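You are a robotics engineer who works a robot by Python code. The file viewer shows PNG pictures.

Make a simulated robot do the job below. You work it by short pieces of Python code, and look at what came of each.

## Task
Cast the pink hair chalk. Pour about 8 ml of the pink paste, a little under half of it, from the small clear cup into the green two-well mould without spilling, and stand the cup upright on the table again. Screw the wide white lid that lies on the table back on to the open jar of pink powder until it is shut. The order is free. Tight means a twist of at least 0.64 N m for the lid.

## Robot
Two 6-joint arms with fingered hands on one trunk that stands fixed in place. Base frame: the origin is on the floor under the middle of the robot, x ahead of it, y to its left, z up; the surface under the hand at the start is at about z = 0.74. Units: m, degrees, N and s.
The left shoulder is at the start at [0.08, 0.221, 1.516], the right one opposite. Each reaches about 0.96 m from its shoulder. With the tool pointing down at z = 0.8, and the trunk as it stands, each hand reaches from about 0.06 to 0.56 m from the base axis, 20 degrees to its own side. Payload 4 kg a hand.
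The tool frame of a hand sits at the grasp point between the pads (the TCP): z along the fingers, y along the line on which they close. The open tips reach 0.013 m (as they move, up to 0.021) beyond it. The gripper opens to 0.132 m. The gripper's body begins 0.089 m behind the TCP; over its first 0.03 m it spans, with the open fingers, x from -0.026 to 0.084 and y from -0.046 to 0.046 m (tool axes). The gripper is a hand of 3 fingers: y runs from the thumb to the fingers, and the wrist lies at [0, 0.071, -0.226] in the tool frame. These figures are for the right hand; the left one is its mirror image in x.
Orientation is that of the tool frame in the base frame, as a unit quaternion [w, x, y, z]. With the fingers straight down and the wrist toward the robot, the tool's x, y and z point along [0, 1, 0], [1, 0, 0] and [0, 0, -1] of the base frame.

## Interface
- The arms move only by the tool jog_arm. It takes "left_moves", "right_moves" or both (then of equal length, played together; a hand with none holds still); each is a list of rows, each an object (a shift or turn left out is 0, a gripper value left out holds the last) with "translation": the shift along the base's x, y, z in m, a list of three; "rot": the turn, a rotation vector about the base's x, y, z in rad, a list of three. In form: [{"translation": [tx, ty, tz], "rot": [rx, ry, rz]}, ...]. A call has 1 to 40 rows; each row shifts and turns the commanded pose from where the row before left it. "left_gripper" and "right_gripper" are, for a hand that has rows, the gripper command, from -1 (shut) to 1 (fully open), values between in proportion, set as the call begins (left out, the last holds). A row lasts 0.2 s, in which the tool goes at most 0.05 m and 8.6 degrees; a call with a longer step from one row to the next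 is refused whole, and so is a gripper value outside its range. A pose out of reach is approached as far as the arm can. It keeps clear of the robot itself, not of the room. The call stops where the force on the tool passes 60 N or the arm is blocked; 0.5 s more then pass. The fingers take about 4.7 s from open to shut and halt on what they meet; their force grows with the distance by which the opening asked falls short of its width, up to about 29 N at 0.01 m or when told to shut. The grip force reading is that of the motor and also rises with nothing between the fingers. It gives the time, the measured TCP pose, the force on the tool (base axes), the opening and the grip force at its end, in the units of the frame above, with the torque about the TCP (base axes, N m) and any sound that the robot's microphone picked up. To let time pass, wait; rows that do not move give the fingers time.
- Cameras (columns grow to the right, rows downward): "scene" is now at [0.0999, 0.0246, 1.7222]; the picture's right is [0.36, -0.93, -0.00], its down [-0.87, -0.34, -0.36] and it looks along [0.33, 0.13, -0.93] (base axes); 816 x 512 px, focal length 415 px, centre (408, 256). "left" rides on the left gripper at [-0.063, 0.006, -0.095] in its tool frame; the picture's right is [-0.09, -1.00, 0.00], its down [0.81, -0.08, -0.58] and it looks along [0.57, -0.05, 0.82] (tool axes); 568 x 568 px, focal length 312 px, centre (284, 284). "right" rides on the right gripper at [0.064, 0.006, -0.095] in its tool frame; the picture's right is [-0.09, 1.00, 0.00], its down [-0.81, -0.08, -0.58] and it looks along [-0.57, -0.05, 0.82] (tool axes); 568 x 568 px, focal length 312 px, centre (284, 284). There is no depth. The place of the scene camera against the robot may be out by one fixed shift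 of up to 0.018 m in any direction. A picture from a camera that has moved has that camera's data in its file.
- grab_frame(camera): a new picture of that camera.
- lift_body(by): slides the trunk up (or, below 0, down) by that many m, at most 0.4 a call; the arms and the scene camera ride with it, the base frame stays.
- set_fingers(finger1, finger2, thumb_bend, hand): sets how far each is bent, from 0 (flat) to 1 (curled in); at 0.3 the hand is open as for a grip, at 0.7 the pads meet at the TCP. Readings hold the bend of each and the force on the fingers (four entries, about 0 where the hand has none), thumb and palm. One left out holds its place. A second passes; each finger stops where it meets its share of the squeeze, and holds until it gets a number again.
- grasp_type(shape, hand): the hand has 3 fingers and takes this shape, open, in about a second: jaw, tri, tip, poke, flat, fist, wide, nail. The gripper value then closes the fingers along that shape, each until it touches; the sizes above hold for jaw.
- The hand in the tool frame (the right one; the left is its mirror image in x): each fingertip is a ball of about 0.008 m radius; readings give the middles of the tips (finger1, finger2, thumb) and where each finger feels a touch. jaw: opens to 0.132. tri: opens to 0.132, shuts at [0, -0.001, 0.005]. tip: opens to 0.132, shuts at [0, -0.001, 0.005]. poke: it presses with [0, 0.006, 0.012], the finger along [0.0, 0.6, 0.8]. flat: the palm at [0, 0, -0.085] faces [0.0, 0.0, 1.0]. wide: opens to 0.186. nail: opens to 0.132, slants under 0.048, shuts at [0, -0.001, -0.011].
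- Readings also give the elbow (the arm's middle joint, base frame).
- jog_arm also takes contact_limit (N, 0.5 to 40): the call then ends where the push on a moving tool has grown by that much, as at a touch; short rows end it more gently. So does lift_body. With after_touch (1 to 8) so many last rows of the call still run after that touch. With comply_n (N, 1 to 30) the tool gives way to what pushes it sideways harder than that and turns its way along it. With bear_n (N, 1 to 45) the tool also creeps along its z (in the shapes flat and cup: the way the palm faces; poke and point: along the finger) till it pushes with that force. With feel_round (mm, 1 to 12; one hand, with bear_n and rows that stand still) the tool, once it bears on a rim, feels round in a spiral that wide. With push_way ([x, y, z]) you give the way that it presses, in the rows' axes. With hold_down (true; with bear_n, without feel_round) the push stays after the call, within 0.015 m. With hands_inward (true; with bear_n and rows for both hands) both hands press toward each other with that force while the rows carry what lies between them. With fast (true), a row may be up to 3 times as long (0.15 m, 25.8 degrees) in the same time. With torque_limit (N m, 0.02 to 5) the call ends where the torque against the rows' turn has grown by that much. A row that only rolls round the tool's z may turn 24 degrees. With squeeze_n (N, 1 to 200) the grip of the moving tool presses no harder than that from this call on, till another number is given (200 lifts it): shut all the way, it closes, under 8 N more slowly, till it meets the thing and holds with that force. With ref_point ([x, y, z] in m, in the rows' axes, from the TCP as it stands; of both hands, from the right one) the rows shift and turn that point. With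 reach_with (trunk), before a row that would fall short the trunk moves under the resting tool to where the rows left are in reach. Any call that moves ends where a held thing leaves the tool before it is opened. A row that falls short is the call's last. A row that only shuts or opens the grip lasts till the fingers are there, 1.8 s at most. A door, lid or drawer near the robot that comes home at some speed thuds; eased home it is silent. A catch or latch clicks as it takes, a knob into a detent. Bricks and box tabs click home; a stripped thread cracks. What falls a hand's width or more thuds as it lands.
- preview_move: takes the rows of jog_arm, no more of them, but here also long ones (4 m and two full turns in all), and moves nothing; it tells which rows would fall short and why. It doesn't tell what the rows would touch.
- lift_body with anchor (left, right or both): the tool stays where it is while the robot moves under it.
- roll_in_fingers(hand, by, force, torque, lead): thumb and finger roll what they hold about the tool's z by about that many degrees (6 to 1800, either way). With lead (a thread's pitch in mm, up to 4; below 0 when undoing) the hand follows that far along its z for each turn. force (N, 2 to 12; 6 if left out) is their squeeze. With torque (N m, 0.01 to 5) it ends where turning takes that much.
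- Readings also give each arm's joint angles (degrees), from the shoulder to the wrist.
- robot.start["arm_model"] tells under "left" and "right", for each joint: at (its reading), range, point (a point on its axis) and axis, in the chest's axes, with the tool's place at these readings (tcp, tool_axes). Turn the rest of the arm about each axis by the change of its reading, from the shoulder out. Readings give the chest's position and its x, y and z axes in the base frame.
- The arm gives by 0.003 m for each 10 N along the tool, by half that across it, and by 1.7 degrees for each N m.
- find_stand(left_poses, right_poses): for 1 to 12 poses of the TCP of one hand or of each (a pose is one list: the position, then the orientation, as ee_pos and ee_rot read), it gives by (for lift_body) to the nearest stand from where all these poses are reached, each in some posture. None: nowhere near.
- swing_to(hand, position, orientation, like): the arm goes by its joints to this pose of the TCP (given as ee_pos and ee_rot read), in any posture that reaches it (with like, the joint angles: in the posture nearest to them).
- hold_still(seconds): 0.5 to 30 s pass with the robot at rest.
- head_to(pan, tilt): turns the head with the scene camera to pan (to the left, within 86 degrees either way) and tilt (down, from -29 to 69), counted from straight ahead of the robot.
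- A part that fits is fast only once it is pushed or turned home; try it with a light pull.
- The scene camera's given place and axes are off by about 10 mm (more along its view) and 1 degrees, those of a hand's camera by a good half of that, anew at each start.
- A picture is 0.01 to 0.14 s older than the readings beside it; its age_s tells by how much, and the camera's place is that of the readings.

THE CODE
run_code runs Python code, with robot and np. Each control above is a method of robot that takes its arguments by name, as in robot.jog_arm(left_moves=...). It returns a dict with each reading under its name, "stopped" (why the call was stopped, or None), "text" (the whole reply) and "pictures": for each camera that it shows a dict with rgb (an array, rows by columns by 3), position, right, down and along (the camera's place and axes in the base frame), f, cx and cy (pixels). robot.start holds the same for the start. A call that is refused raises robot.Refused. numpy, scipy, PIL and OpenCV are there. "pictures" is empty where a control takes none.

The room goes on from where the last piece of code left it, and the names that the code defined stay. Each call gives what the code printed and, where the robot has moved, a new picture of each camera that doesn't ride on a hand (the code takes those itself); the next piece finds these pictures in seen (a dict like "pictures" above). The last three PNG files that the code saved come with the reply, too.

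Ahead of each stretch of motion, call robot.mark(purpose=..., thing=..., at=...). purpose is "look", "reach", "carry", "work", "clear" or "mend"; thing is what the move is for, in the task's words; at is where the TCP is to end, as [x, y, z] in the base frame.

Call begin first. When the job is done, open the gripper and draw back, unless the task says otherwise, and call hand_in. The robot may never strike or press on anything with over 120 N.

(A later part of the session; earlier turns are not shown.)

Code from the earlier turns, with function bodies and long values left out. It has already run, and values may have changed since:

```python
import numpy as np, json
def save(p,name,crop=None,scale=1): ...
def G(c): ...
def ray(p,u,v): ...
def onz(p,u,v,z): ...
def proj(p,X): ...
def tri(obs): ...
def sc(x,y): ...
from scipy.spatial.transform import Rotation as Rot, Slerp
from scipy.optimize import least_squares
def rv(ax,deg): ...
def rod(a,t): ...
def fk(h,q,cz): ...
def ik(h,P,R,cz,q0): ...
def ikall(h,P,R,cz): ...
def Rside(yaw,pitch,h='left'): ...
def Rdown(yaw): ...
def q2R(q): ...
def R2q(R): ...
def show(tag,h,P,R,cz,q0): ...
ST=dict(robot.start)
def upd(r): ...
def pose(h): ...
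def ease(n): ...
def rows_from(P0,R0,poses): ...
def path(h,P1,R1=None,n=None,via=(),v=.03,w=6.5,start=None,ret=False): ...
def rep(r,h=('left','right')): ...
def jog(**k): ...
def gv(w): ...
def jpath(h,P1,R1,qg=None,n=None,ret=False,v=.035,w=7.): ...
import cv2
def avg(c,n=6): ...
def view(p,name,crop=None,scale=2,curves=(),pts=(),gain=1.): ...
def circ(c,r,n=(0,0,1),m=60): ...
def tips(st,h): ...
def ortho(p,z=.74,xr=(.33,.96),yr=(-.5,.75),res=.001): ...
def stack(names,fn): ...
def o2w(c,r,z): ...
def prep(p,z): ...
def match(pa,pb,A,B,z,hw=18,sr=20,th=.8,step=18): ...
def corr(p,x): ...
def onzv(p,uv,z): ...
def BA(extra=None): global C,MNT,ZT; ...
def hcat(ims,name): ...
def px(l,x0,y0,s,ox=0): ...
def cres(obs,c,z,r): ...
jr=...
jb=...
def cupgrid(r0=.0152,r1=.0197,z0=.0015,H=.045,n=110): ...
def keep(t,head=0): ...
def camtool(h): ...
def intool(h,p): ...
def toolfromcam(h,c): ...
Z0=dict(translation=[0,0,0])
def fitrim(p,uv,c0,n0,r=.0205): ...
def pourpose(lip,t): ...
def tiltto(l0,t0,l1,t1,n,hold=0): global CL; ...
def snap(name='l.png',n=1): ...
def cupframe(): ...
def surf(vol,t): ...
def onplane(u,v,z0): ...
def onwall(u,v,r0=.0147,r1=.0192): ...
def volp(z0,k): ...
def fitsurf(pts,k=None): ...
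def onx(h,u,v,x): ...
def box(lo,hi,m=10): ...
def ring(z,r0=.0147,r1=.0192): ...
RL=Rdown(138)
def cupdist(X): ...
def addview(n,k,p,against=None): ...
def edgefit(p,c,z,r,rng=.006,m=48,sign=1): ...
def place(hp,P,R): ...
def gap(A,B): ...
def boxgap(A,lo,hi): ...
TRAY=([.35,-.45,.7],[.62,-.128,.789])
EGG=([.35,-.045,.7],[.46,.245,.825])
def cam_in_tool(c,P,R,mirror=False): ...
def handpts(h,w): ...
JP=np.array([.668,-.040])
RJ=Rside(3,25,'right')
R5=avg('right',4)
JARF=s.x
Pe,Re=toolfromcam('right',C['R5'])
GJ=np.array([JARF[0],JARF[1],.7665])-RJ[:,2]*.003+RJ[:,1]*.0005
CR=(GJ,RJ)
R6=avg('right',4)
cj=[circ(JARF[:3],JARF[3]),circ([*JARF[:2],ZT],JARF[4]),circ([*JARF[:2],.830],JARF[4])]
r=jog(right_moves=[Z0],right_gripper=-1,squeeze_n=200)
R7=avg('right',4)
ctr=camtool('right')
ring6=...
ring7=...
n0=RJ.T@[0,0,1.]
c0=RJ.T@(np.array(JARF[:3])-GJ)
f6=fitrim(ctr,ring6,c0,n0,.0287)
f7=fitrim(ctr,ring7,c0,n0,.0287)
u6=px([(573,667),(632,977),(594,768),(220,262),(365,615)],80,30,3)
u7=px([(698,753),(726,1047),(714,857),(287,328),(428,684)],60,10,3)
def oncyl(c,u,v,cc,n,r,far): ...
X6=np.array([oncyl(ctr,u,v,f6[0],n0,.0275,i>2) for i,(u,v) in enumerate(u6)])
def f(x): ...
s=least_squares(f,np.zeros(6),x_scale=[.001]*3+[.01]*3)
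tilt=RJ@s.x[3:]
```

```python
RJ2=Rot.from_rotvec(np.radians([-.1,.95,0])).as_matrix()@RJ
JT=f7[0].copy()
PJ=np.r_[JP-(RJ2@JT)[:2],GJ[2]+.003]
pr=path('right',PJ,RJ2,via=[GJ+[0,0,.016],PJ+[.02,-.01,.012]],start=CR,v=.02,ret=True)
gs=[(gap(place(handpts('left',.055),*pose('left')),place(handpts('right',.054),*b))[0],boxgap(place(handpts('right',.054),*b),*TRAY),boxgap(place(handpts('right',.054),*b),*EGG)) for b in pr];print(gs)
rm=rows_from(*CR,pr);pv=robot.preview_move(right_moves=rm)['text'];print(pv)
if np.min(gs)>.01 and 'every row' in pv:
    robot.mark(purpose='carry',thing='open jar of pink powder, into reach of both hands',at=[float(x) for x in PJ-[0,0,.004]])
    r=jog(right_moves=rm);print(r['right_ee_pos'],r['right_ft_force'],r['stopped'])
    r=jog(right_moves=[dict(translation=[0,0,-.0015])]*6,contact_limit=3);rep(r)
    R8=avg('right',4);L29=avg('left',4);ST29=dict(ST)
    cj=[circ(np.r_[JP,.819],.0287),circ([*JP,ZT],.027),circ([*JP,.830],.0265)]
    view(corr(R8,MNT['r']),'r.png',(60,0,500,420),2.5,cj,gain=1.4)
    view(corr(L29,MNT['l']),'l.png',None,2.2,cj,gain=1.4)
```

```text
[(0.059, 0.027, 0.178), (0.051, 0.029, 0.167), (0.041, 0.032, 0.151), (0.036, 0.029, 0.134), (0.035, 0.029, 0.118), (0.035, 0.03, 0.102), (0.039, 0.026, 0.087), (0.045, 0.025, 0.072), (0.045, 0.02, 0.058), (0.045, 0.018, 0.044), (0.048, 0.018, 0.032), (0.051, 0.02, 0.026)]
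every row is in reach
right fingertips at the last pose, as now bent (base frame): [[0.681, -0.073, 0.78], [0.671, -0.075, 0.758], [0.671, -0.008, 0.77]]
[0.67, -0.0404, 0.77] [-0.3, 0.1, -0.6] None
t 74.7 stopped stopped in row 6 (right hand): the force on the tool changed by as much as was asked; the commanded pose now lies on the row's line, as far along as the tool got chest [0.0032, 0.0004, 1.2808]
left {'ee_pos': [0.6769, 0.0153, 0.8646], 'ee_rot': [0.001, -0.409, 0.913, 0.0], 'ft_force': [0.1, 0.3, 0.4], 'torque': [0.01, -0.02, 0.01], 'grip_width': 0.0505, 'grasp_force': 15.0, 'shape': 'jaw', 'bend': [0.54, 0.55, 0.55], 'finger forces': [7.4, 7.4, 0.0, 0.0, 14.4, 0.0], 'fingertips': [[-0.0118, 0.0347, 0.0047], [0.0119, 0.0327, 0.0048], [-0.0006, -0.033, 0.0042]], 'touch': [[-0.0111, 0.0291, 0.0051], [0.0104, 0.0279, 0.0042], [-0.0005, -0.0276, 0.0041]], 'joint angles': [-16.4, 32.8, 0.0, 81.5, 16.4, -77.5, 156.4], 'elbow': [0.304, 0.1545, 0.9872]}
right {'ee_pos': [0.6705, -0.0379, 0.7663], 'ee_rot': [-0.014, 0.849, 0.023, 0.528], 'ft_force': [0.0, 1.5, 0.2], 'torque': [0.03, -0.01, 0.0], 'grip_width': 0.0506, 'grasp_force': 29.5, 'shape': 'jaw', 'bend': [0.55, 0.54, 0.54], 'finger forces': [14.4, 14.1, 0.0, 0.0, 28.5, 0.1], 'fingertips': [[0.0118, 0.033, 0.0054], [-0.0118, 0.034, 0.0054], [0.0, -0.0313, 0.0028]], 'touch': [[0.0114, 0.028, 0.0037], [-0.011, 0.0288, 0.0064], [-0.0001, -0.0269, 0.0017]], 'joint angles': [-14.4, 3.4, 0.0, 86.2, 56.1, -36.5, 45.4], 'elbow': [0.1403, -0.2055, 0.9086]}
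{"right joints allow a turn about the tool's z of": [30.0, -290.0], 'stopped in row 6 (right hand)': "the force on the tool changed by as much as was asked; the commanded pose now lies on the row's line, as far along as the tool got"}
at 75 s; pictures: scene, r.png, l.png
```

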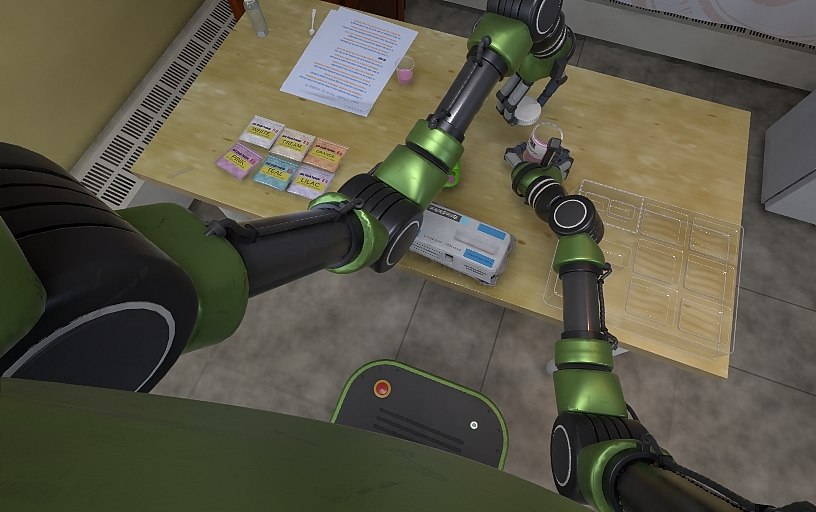

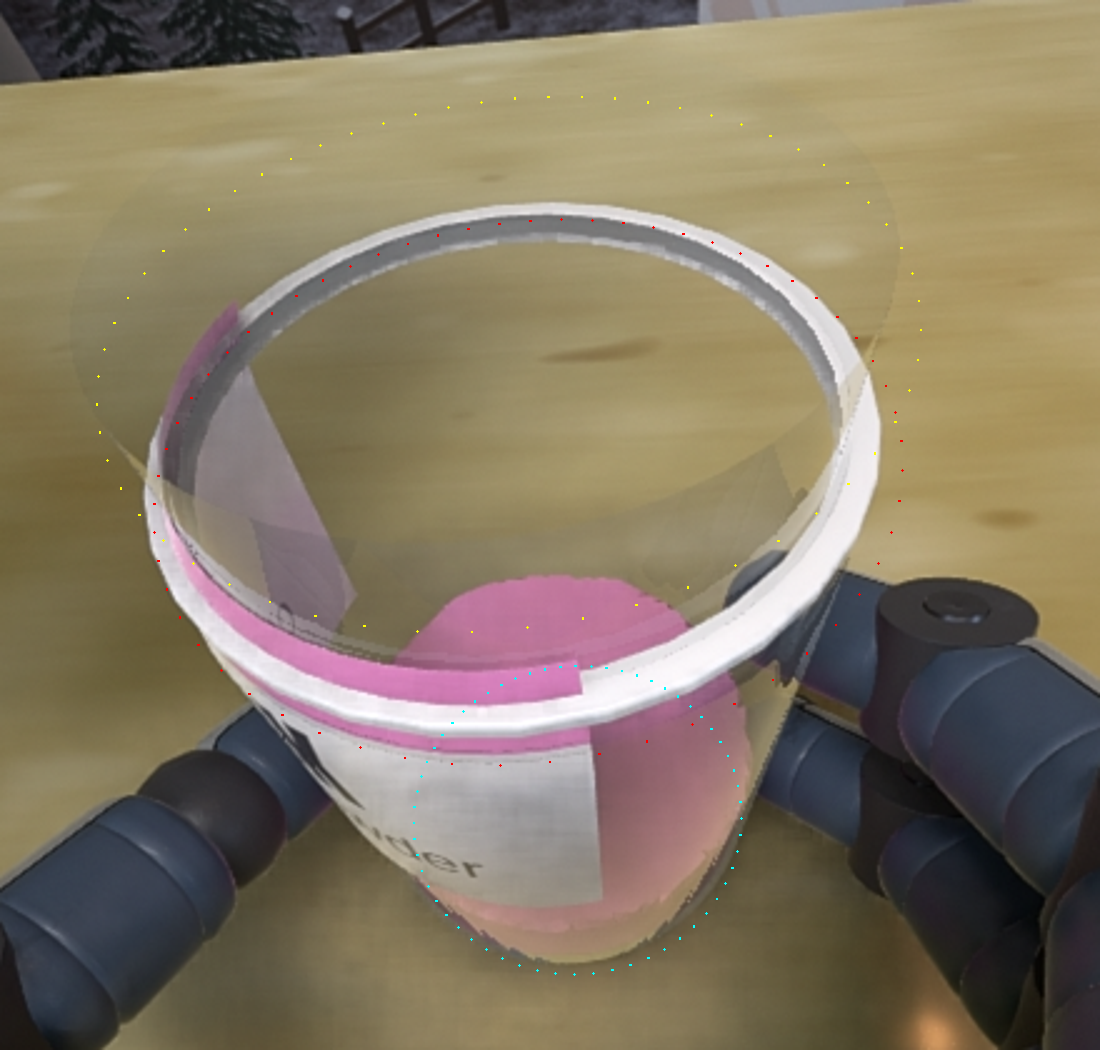

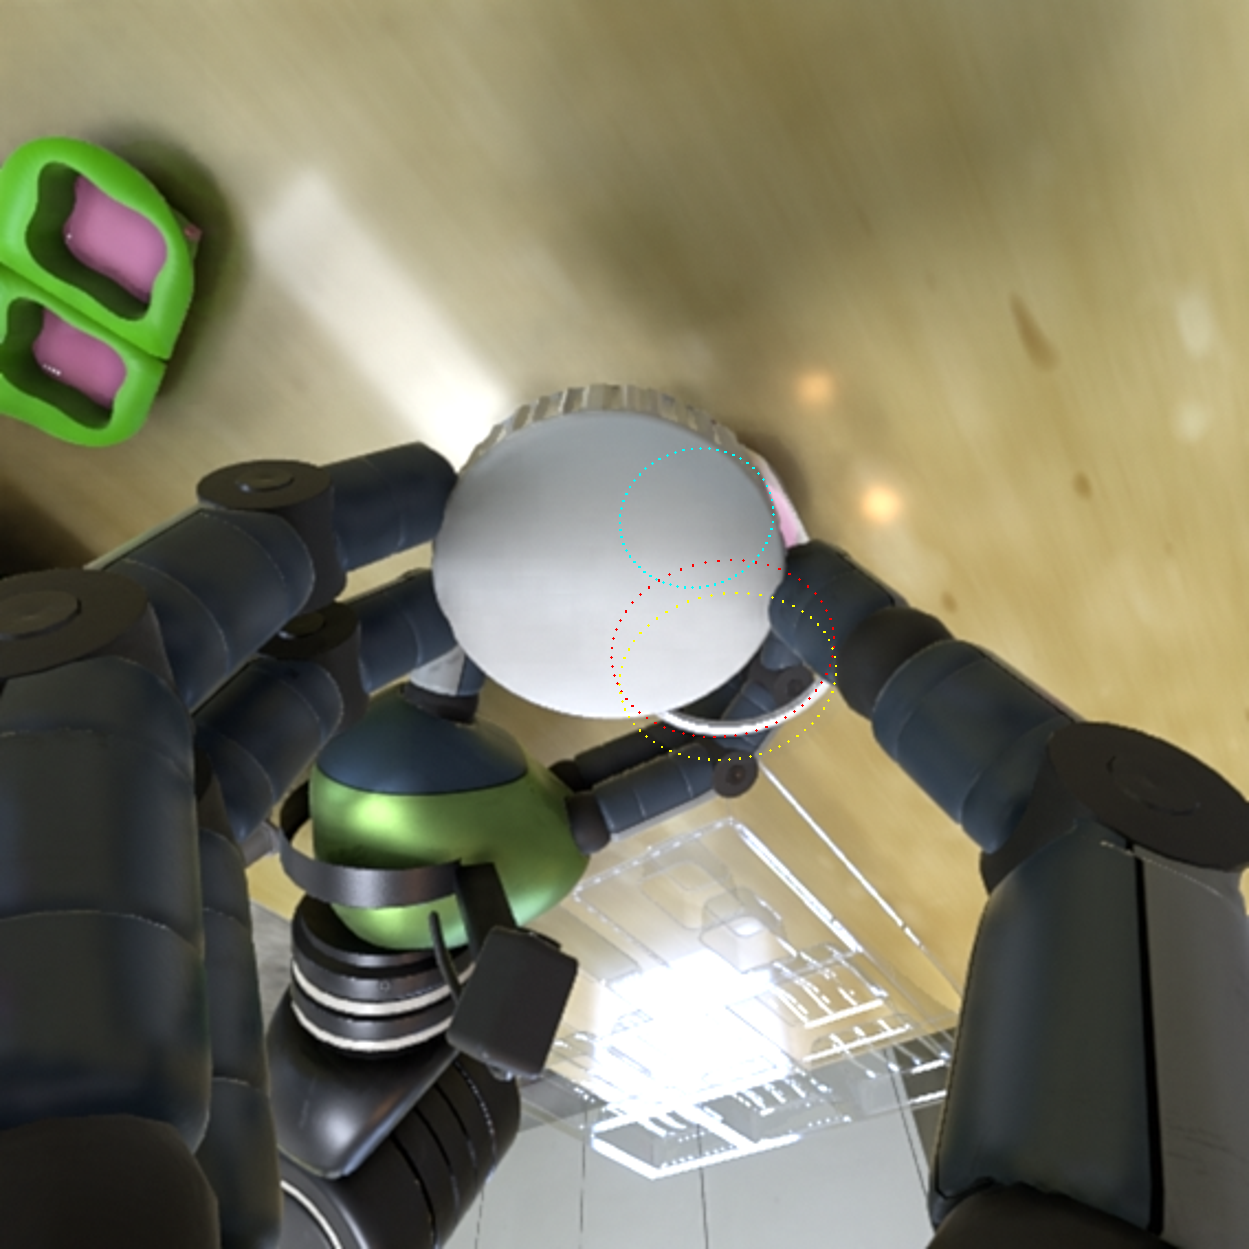

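```python
ctl=camtool('left')
def lidfit(p,c0=(-.001,.0015),z=-.001):
    t=intool('left',p);uv=edgefit(t,c0,z,.0287,rng=.003,m=72)
    a=np.linspace(0,360,72,endpoint=False);ok=(np.abs(a-270)>18)&(np.abs(a-90)>32)
    uv=uv[ok]
    for it in range(3):
        c,nn,e=fitrim(t,uv,np.r_[c0,z],[0,0,1.],.0287);D=np.array([ray(t,u,v)[1] for u,v in uv]);X=t['position']+D*(((c-t['position'])@nn)/(D@nn))[:,None]
        er=np.abs(np.linalg.norm(X-c,axis=1)-.0287);uv=uv[er<max(.0003,np.percentile(er,85))]
    return c,nn,e,len(uv)
u26=px([(615,198),(352,435),(893,415),(622,665),(430,260),(800,262),(420,583),(830,570),(510,216),(720,216)],100,130,3.4)
u28=px([(600,192),(329,425),(874,405),(605,668),(410,255),(785,259),(400,590),(810,580),(490,212),(705,212)],100,130,3.4)
fa=fitrim(ctl,u26,[0,0,0],[0,0,1.],.0287);fb=fitrim(ctl,u28,[0,0,0],[0,0,1.],.0287);print(fa,fb)
addview('R8','r',R8);addview('L29','l',L29);x=BA()
ring8=px([(550,203),(881,432),(146,495),(470,735),(750,657),(853,545),(820,303),(708,227),(408,227),(300,272),(178,595),(283,687),(620,715)],60,0,2.5)
f8=fitrim(C['R8'],ring8,np.r_[JP,.819],[0,0,1.],.0287);print('ring',f8)
Pe,Re=toolfromcam('left',C['L29']);print(Pe,pose('left')[0],np.degrees(Rot.from_matrix(Re@RL.T).as_rotvec()))
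PRe,RRe=toolfromcam('right',C['R8']);print(PRe)
B=place(handpts('right',.052),PRe,RRe)
view(C['L29'],'l.png',(100,220,420,520),3.5,[circ(f8[0],.0287)]+[circ(b[:3],b[3],b[:3]-C['L29']['position']) for b in B[[27,3,6,31,32]]],gain=1.5)
view(L29,'a.png',(0,50,130,215),7,gain=1.3)
```

```text
(array([-0.0005,  0.0001,  0.0005]), array([ 0.0098, -0.0076,  0.9999]), np.float64(0.5986656025214511)) (array([-0.0012,  0.0021, -0.001 ]), array([0.0193, 0.0108, 0.9998]), np.float64(0.31674255190123835))
S1 R8 48; S2 R8 46; L1 R8 6; L2 R8 7; R1 R8 34; R2 R8 20; S1 L29 13; S2 L29 9; R1 L29 13; R2 L29 11; R5 L29 5; R8 L29 6; ZT 0.7405762400400381 0.0009256380438970089
s [ 0.0022  0.0028  0.0166  0.0134 -0.0056  0.0133] [0.0014 0.0012 0.0016 0.0012 0.0014 0.0015]
l [ 0.0006  0.0037  0.0004  0.0057 -0.0011 -0.0028] [0.0007 0.0006 0.0009 0.001  0.001  0.0012]
r [ 0.0014 -0.0037  0.0058  0.0044  0.0064 -0.0024] [0.0008 0.0006 0.0009 0.0011 0.001  0.0012]
median mm 0.1850697357408948
ring (array([ 0.6695, -0.04  ,  0.8194]), array([-0.0135, -0.0029,  0.9999]), np.float64(0.3353926090533116))
[0.6749 0.0148 0.8633] [0.6769 0.0153 0.8646] [-0.1068 -0.0736  0.1635]
[ 0.6696 -0.0382  0.7666]
at 75 s; pictures: l.png, a.png
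```

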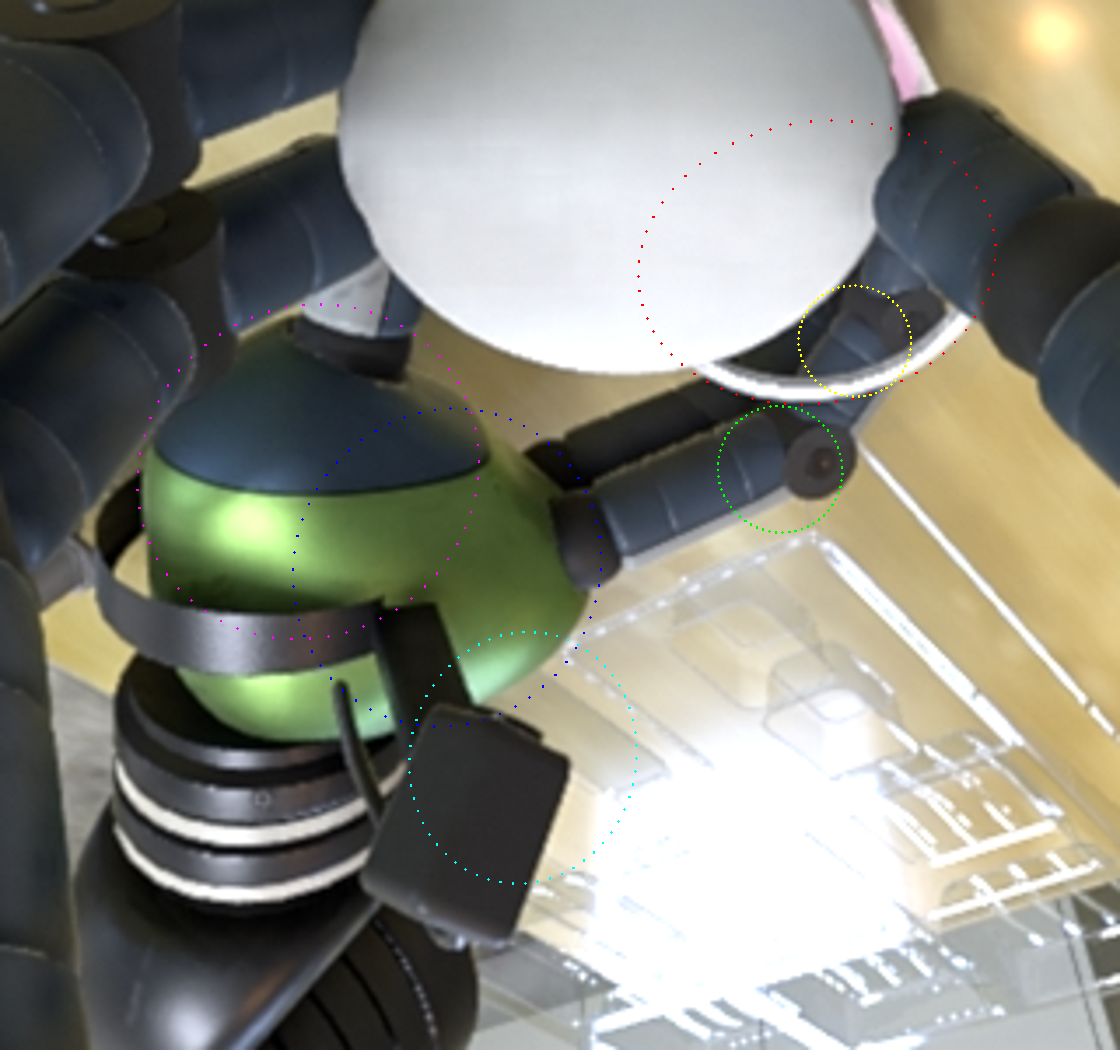

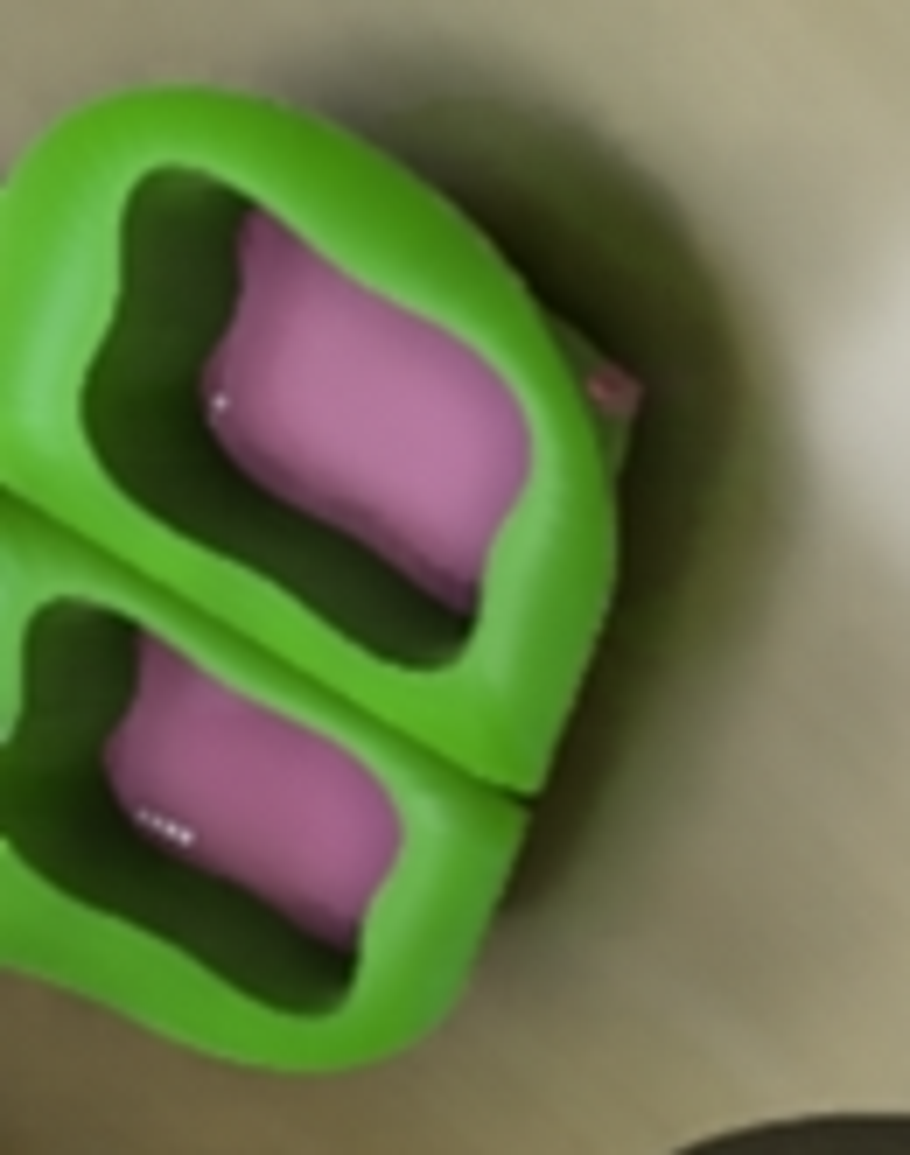

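```python
JC=f8[0][:2].copy();LT=fitrim(camtool('left'),u28,[0,0,0],[0,0,1.],.0287)[0];print(LT)
nl=np.array([.010,.014,1]);nl/=np.linalg.norm(nl);Rfix=Rot.from_rotvec(np.cross(nl,[0,0,1])).as_matrix()
def lidpose(psi,ztop,c=None):
    R=Rdown(psi)@Rfix;return np.r_[JC if c is None else c,ztop]-R@LT,R
P1,R1_=lidpose(141,.8485)
pl=path('left',P1,R1_,via=[P1+[0,0,.016]],start=(Pe,RL),v=.014,ret=True)
lm=rows_from(Pe,RL,pl);pv=robot.preview_move(left_moves=lm+rows_from(P1,R1_,[lidpose(p,.833) for p in np.linspace(141,42,14)]))['text'];print(pv)
print([gap(place(handpts('left',.055),*a),B)[0] for a in pl])
if 'every row' in pv:
    robot.mark(purpose='carry',thing='wide white lid on to the jar',at=[float(x) for x in lidpose(141,.833)[0]])
    r=jog(left_moves=lm);rep(r);CL=pl[-1]
    R9=avg('right',4);L30=avg('left',4);ST30=dict(ST)
    def rcam(p): q=dict(C['R8']);q['rgb']=p['rgb'];return q
    view(rcam(R9),'r.png',(20,0,540,420),2.4,[circ(f8[0],.0287),circ([*JC,.835],.0287),circ([*JC,.8305],.0265)],gain=1.5)
    view(corr(L30,MNT['l']),'l.png',(100,100,470,400),3.4,[circ(f8[0],.0287),circ([*JC,.8485],.0287)],gain=1.4)
```

```text
[-0.0012  0.0023 -0.0004]
every row is in reach
left fingertips at the last pose, as now bent (base frame): [[0.7, -0.028, 0.829], [0.684, -0.011, 0.828], [0.643, -0.064, 0.831]]
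[0.051, 0.046, 0.034, 0.022, 0.01, 0.004, 0.003]
t 76.7 stopped None chest [0.0031, 0.0001, 1.2808]
left {'ee_pos': [0.6701, -0.0427, 0.8493], 'ee_rot': [0.006, -0.43, 0.903, -0.004], 'ft_force': [-0.3, 0.4, 0.2], 'torque': [0.02, 0.01, 0.03], 'grip_width': 0.0505, 'grasp_force': 14.4, 'shape': 'jaw', 'bend': [0.54, 0.55, 0.55], 'finger forces': [7.5, 7.4, 0.0, 0.1, 14.5, 0.1], 'fingertips': [[-0.0118, 0.0347, 0.0047], [0.0119, 0.0327, 0.0048], [-0.0006, -0.033, 0.0042]], 'touch': [[-0.0103, 0.0286, 0.0047], [0.0102, 0.0282, 0.0044], [-0.0002, -0.0273, 0.0043]], 'joint angles': [-22.4, 33.7, 0.0, 77.2, 11.1, -71.4, 163.4], 'elbow': [0.302, 0.13, 0.9914]}
right {'ee_pos': [0.6705, -0.0383, 0.7663], 'ee_rot': [-0.013, 0.848, 0.023, 0.529], 'ft_force': [0.4, -0.8, 1.4], 'torque': [-0.04, 0.0, 0.01], 'grip_width': 0.0506, 'grasp_force': 28.9, 'shape': 'jaw', 'bend': [0.55, 0.54, 0.54], 'finger forces': [15.6, 14.6, 0.1, 0.0, 29.3, 0.0], 'fingertips': [[0.0118, 0.033, 0.0054], [-0.0118, 0.034, 0.0054], [0.0, -0.0327, 0.0026]], 'touch': [[0.0109, 0.0277, 0.0041], [-0.0108, 0.0291, 0.0058], [-0.0016, -0.0268, 0.0014]], 'joint angles': [-14.4, 3.4, 0.0, 86.2, 56.2, -36.5, 45.4], 'elbow': [0.1403, -0.2055, 0.9086]}
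{"left joints allow a turn about the tool's z of": [110.0, 0.0]}
at 77 s; pictures: scene, r.png, l.png
```

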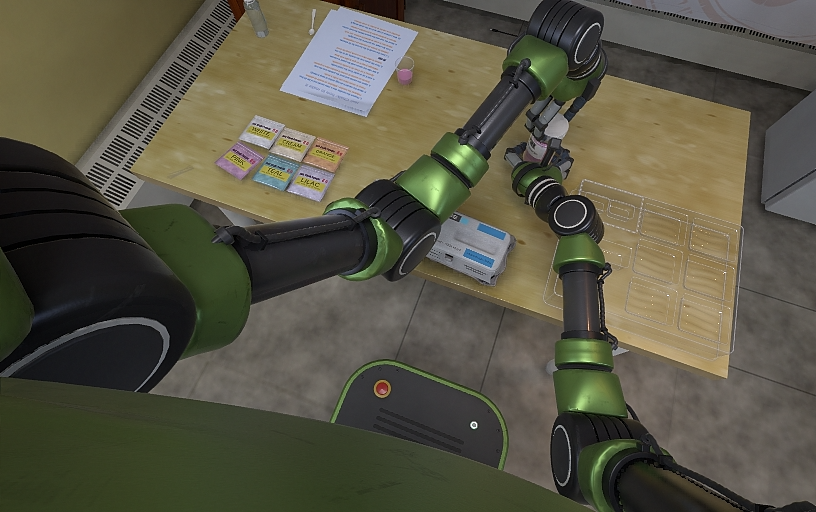

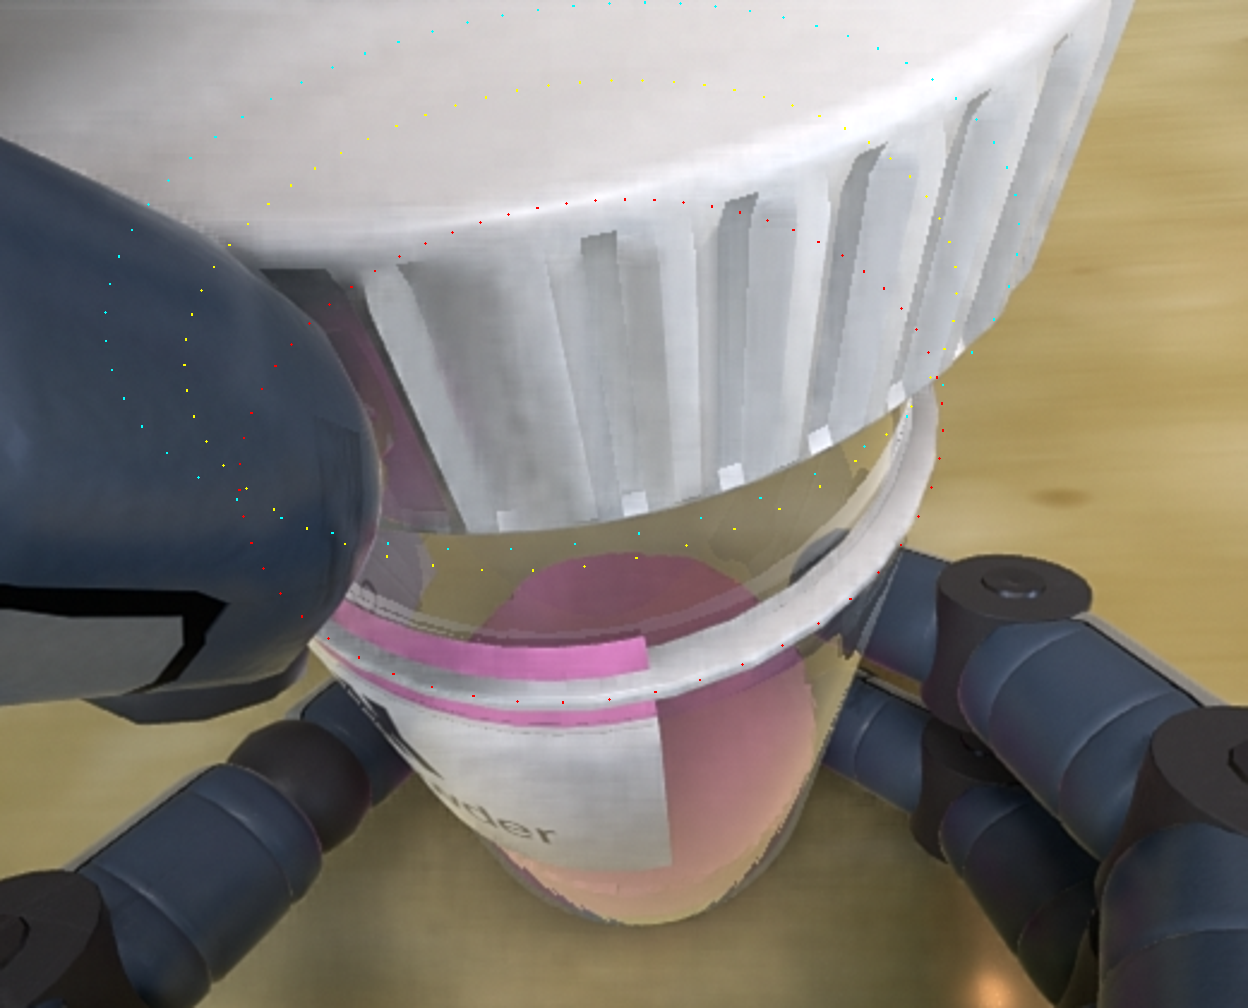

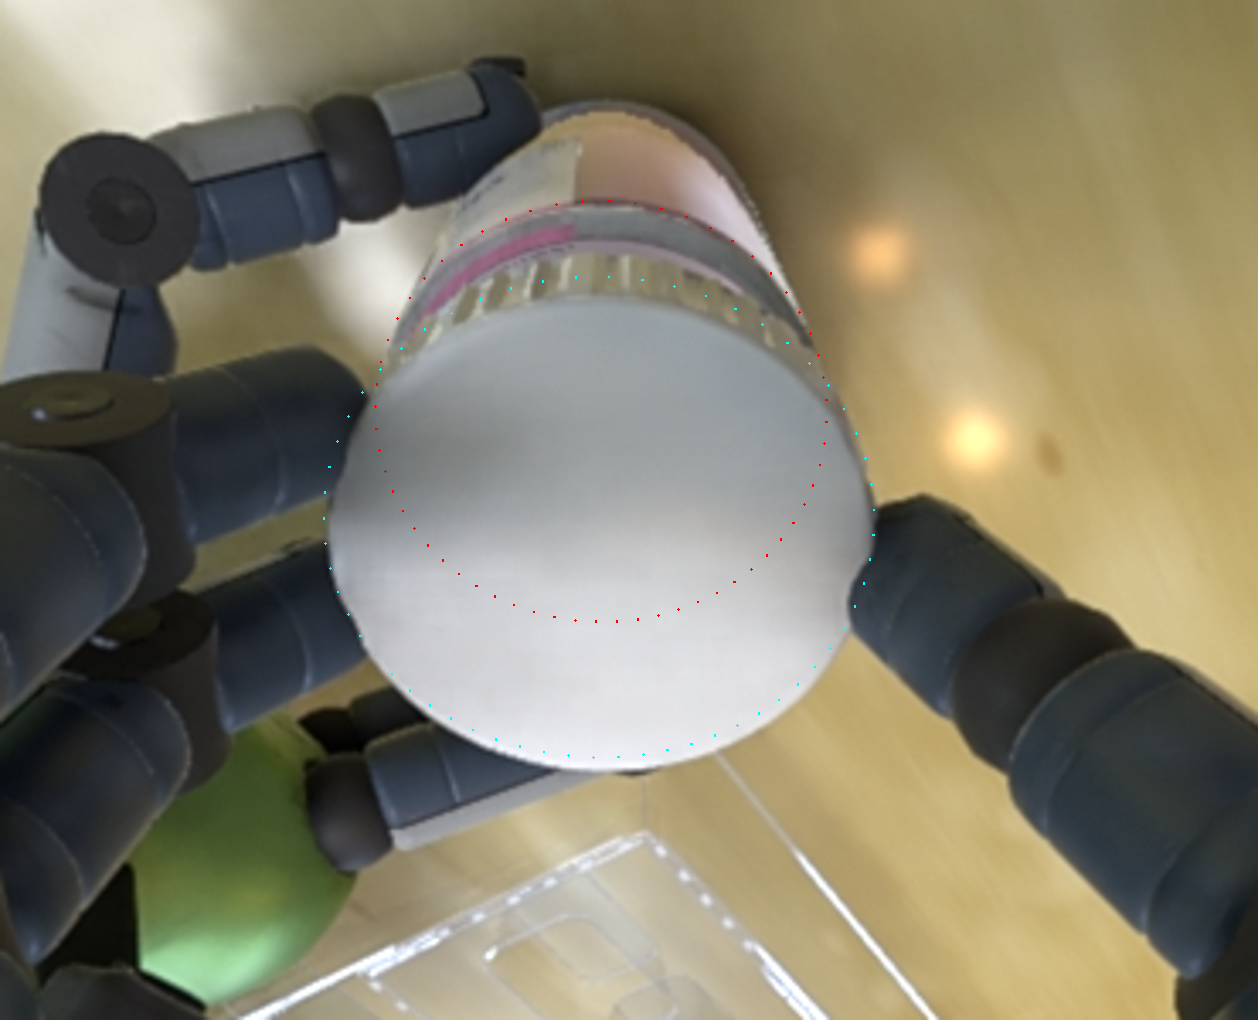

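```python
cl=corr(L30,MNT['l']);cr=rcam(R9)
lb9=px([(470,533),(560,529),(650,513),(740,487),(830,448),(905,403),(965,352),(1030,268)],20,0,2.4)
lt9=px([(330,228),(480,222),(650,188),(800,140),(950,72),(1050,15)],20,0,2.4)
rg30=px([(610,200),(520,214),(700,220),(450,252),(765,270)],100,100,3.4)
def rr(c,uv,cen,z,r): return np.linalg.norm(onzv(c,uv,z)[:,:2]-cen,axis=1)-r
def f(x):
    c=dict(cl);c['position']=cl['position']+x[3:6]
    return np.r_[rr(cr,lb9,x[:2],x[2]-x[6],.0285),rr(c,u28,x[:2],x[2],.0287),rr(c,rg30,JC,.8188,.0287),x[3:6]*.3,(x[6]-.0137)*.5]*1000
s=least_squares(f,np.r_[JC,.8485,0,0,0,.0137],x_scale=.001);print(s.x,s.x[:2]-JC,s.fun.round(2))
print(rr(cr,lt9,s.x[:2],s.x[2],.0285))
LOFF=s.x[:3]-np.r_[JC,.8485]
```

```text
[ 0.669  -0.0407  0.8505  0.0001  0.0004  0.0013  0.0136] [-0.0005 -0.0007] [ 0.27  0.23  0.08 -0.05 -0.21 -0.28 -0.33 -0.02 -0.07 -0.43  0.15  0.18
  0.06 -0.31 -0.15 -0.27 -0.14 -0.16  0.08  0.06  0.25  0.29 -0.17  0.04
  0.12  0.4  -0.05]
[ 0.0007  0.0009  0.0006  0.0001 -0.0005 -0.0006]
at 77 s; pictures: none, as the robot has not moved
```

```python
rows=[dict(translation=[.0005,.0007,-.002])]+[dict(translation=[0,0,-.002])]*9
r=jog(left_moves=rows,contact_limit=4);rep(r)
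def look(tag=''):
    a=avg('right',2);b=avg('left',2)
    hcat([view(rcam(a),None,(20,0,540,420),1.8,[circ(f8[0],.0287)],gain=1.4),view(b,None,(100,100,470,400),2.5,gain=1.4)],'a%s.png'%tag);return a,b
R10,L31=look()
```

```text
t 78.1 stopped stopped in row 4 (left hand): the force on the tool changed by as much as was asked; the commanded pose now lies on the row's line, as far along as the tool got chest [0.0031, 0.0001, 1.2808]
left {'ee_pos': [0.6715, -0.0412, 0.8458], 'ee_rot': [0.005, -0.43, 0.903, -0.004], 'ft_force': [0.3, 0.2, 1.0], 'torque': [0.05, 0.0, 0.03], 'grip_width': 0.0506, 'grasp_force': 14.8, 'shape': 'jaw', 'bend': [0.54, 0.55, 0.55], 'finger forces': [8.2, 8.2, 0.1, 0.1, 16.0, 0.0], 'fingertips': [[-0.0118, 0.0347, 0.0047], [0.0119, 0.0327, 0.0048], [-0.0006, -0.033, 0.0042]], 'touch': [[-0.0104, 0.0284, 0.0043], [0.0096, 0.0283, 0.0038], [-0.0015, -0.0273, 0.0036]], 'joint angles': [-22.3, 33.6, 0.0, 76.8, 11.1, -71.1, 163.3], 'elbow': [0.302, 0.13, 0.9914]}
right {'ee_pos': [0.67, -0.0381, 0.7664], 'ee_rot': [-0.013, 0.849, 0.023, 0.528], 'ft_force': [0.0, 0.1, 0.0], 'torque': [-0.04, 0.02, 0.01], 'grip_width': 0.0506, 'grasp_force': 28.9, 'shape': 'jaw', 'bend': [0.55, 0.54, 0.54], 'finger forces': [15.6, 14.5, 0.0, 0.1, 29.1, 0.1], 'fingertips': [[0.0118, 0.033, 0.0054], [-0.0118, 0.034, 0.0054], [0.0, -0.0327, 0.0026]], 'touch': [[0.0113, 0.0279, 0.0023], [-0.0112, 0.0289, 0.006], [-0.0009, -0.0272, 0.0021]], 'joint angles': [-14.5, 3.3, 0.0, 86.3, 56.1, -36.5, 45.5], 'elbow': [0.1403, -0.2055, 0.9086]}
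{"left joints allow a turn about the tool's z of": [110.0, 0.0], 'stopped in row 4 (left hand)': "the force on the tool changed by as much as was asked; the commanded pose now lies on the row's line, as far along as the tool got"}
at 78 s; pictures: scene, a.png
```

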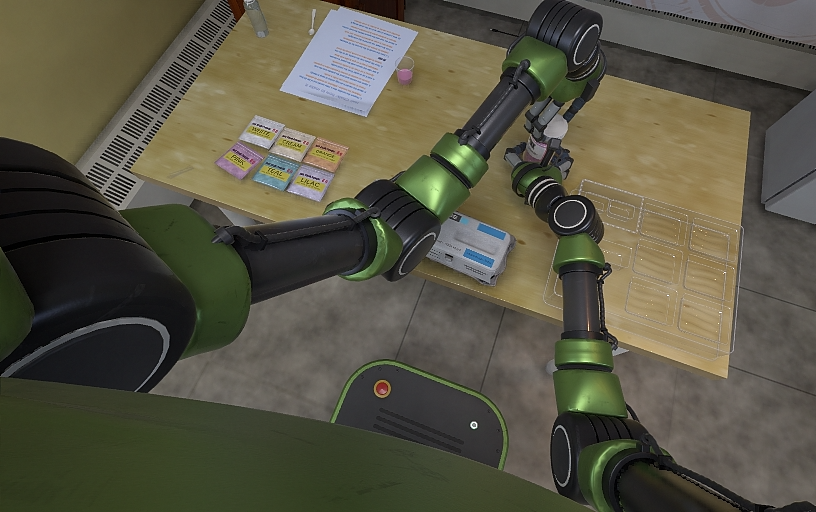

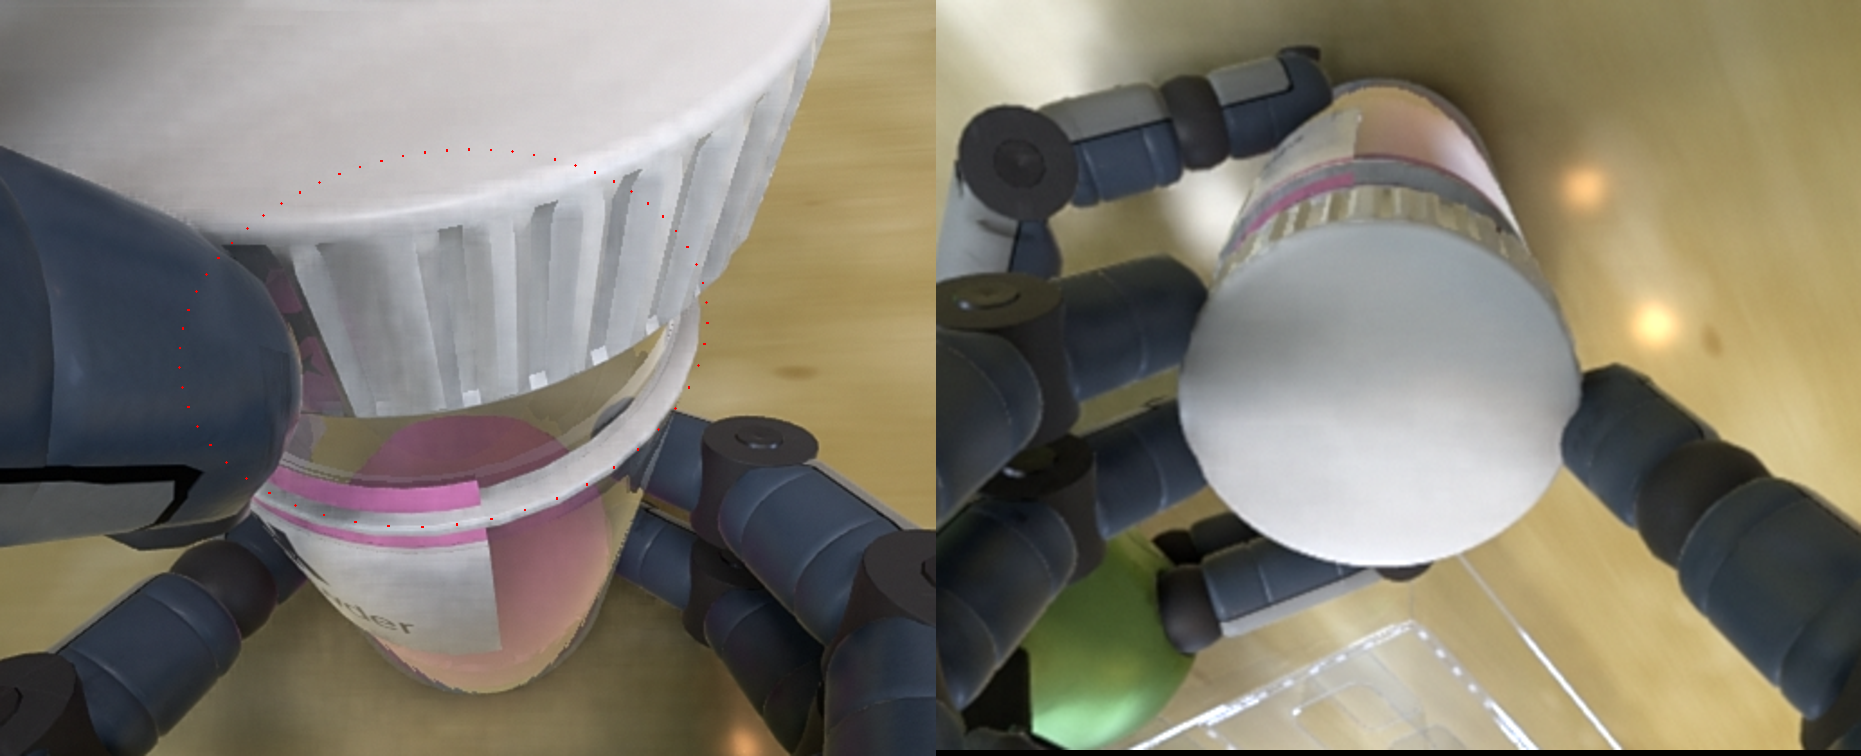

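```python
R10=avg('right',6);L31=avg('left',6)
view(rcam(R10),'r.png',(150,60,500,320),4,[circ(f8[0],.0287),circ([*JC,.8325],.0285)],gain=1.4)
view(L31,'l.png',(190,120,370,260),7,gain=1.6)
a=np.asarray(R8['rgb'],np.float32).mean(-1);hpz=cv2.GaussianBlur(a,(0,0),1)-cv2.GaussianBlur(a,(0,0),5);q=dict(C['R8']);q['rgb']=np.repeat(np.clip(128+hpz*25,0,255)[...,None],3,-1)
view(q,'b.png',(60,0,450,310),3.2,[circ([*JC,.8315],.0262)])
```

```text
at 78 s; pictures: r.png, l.png, b.png
```

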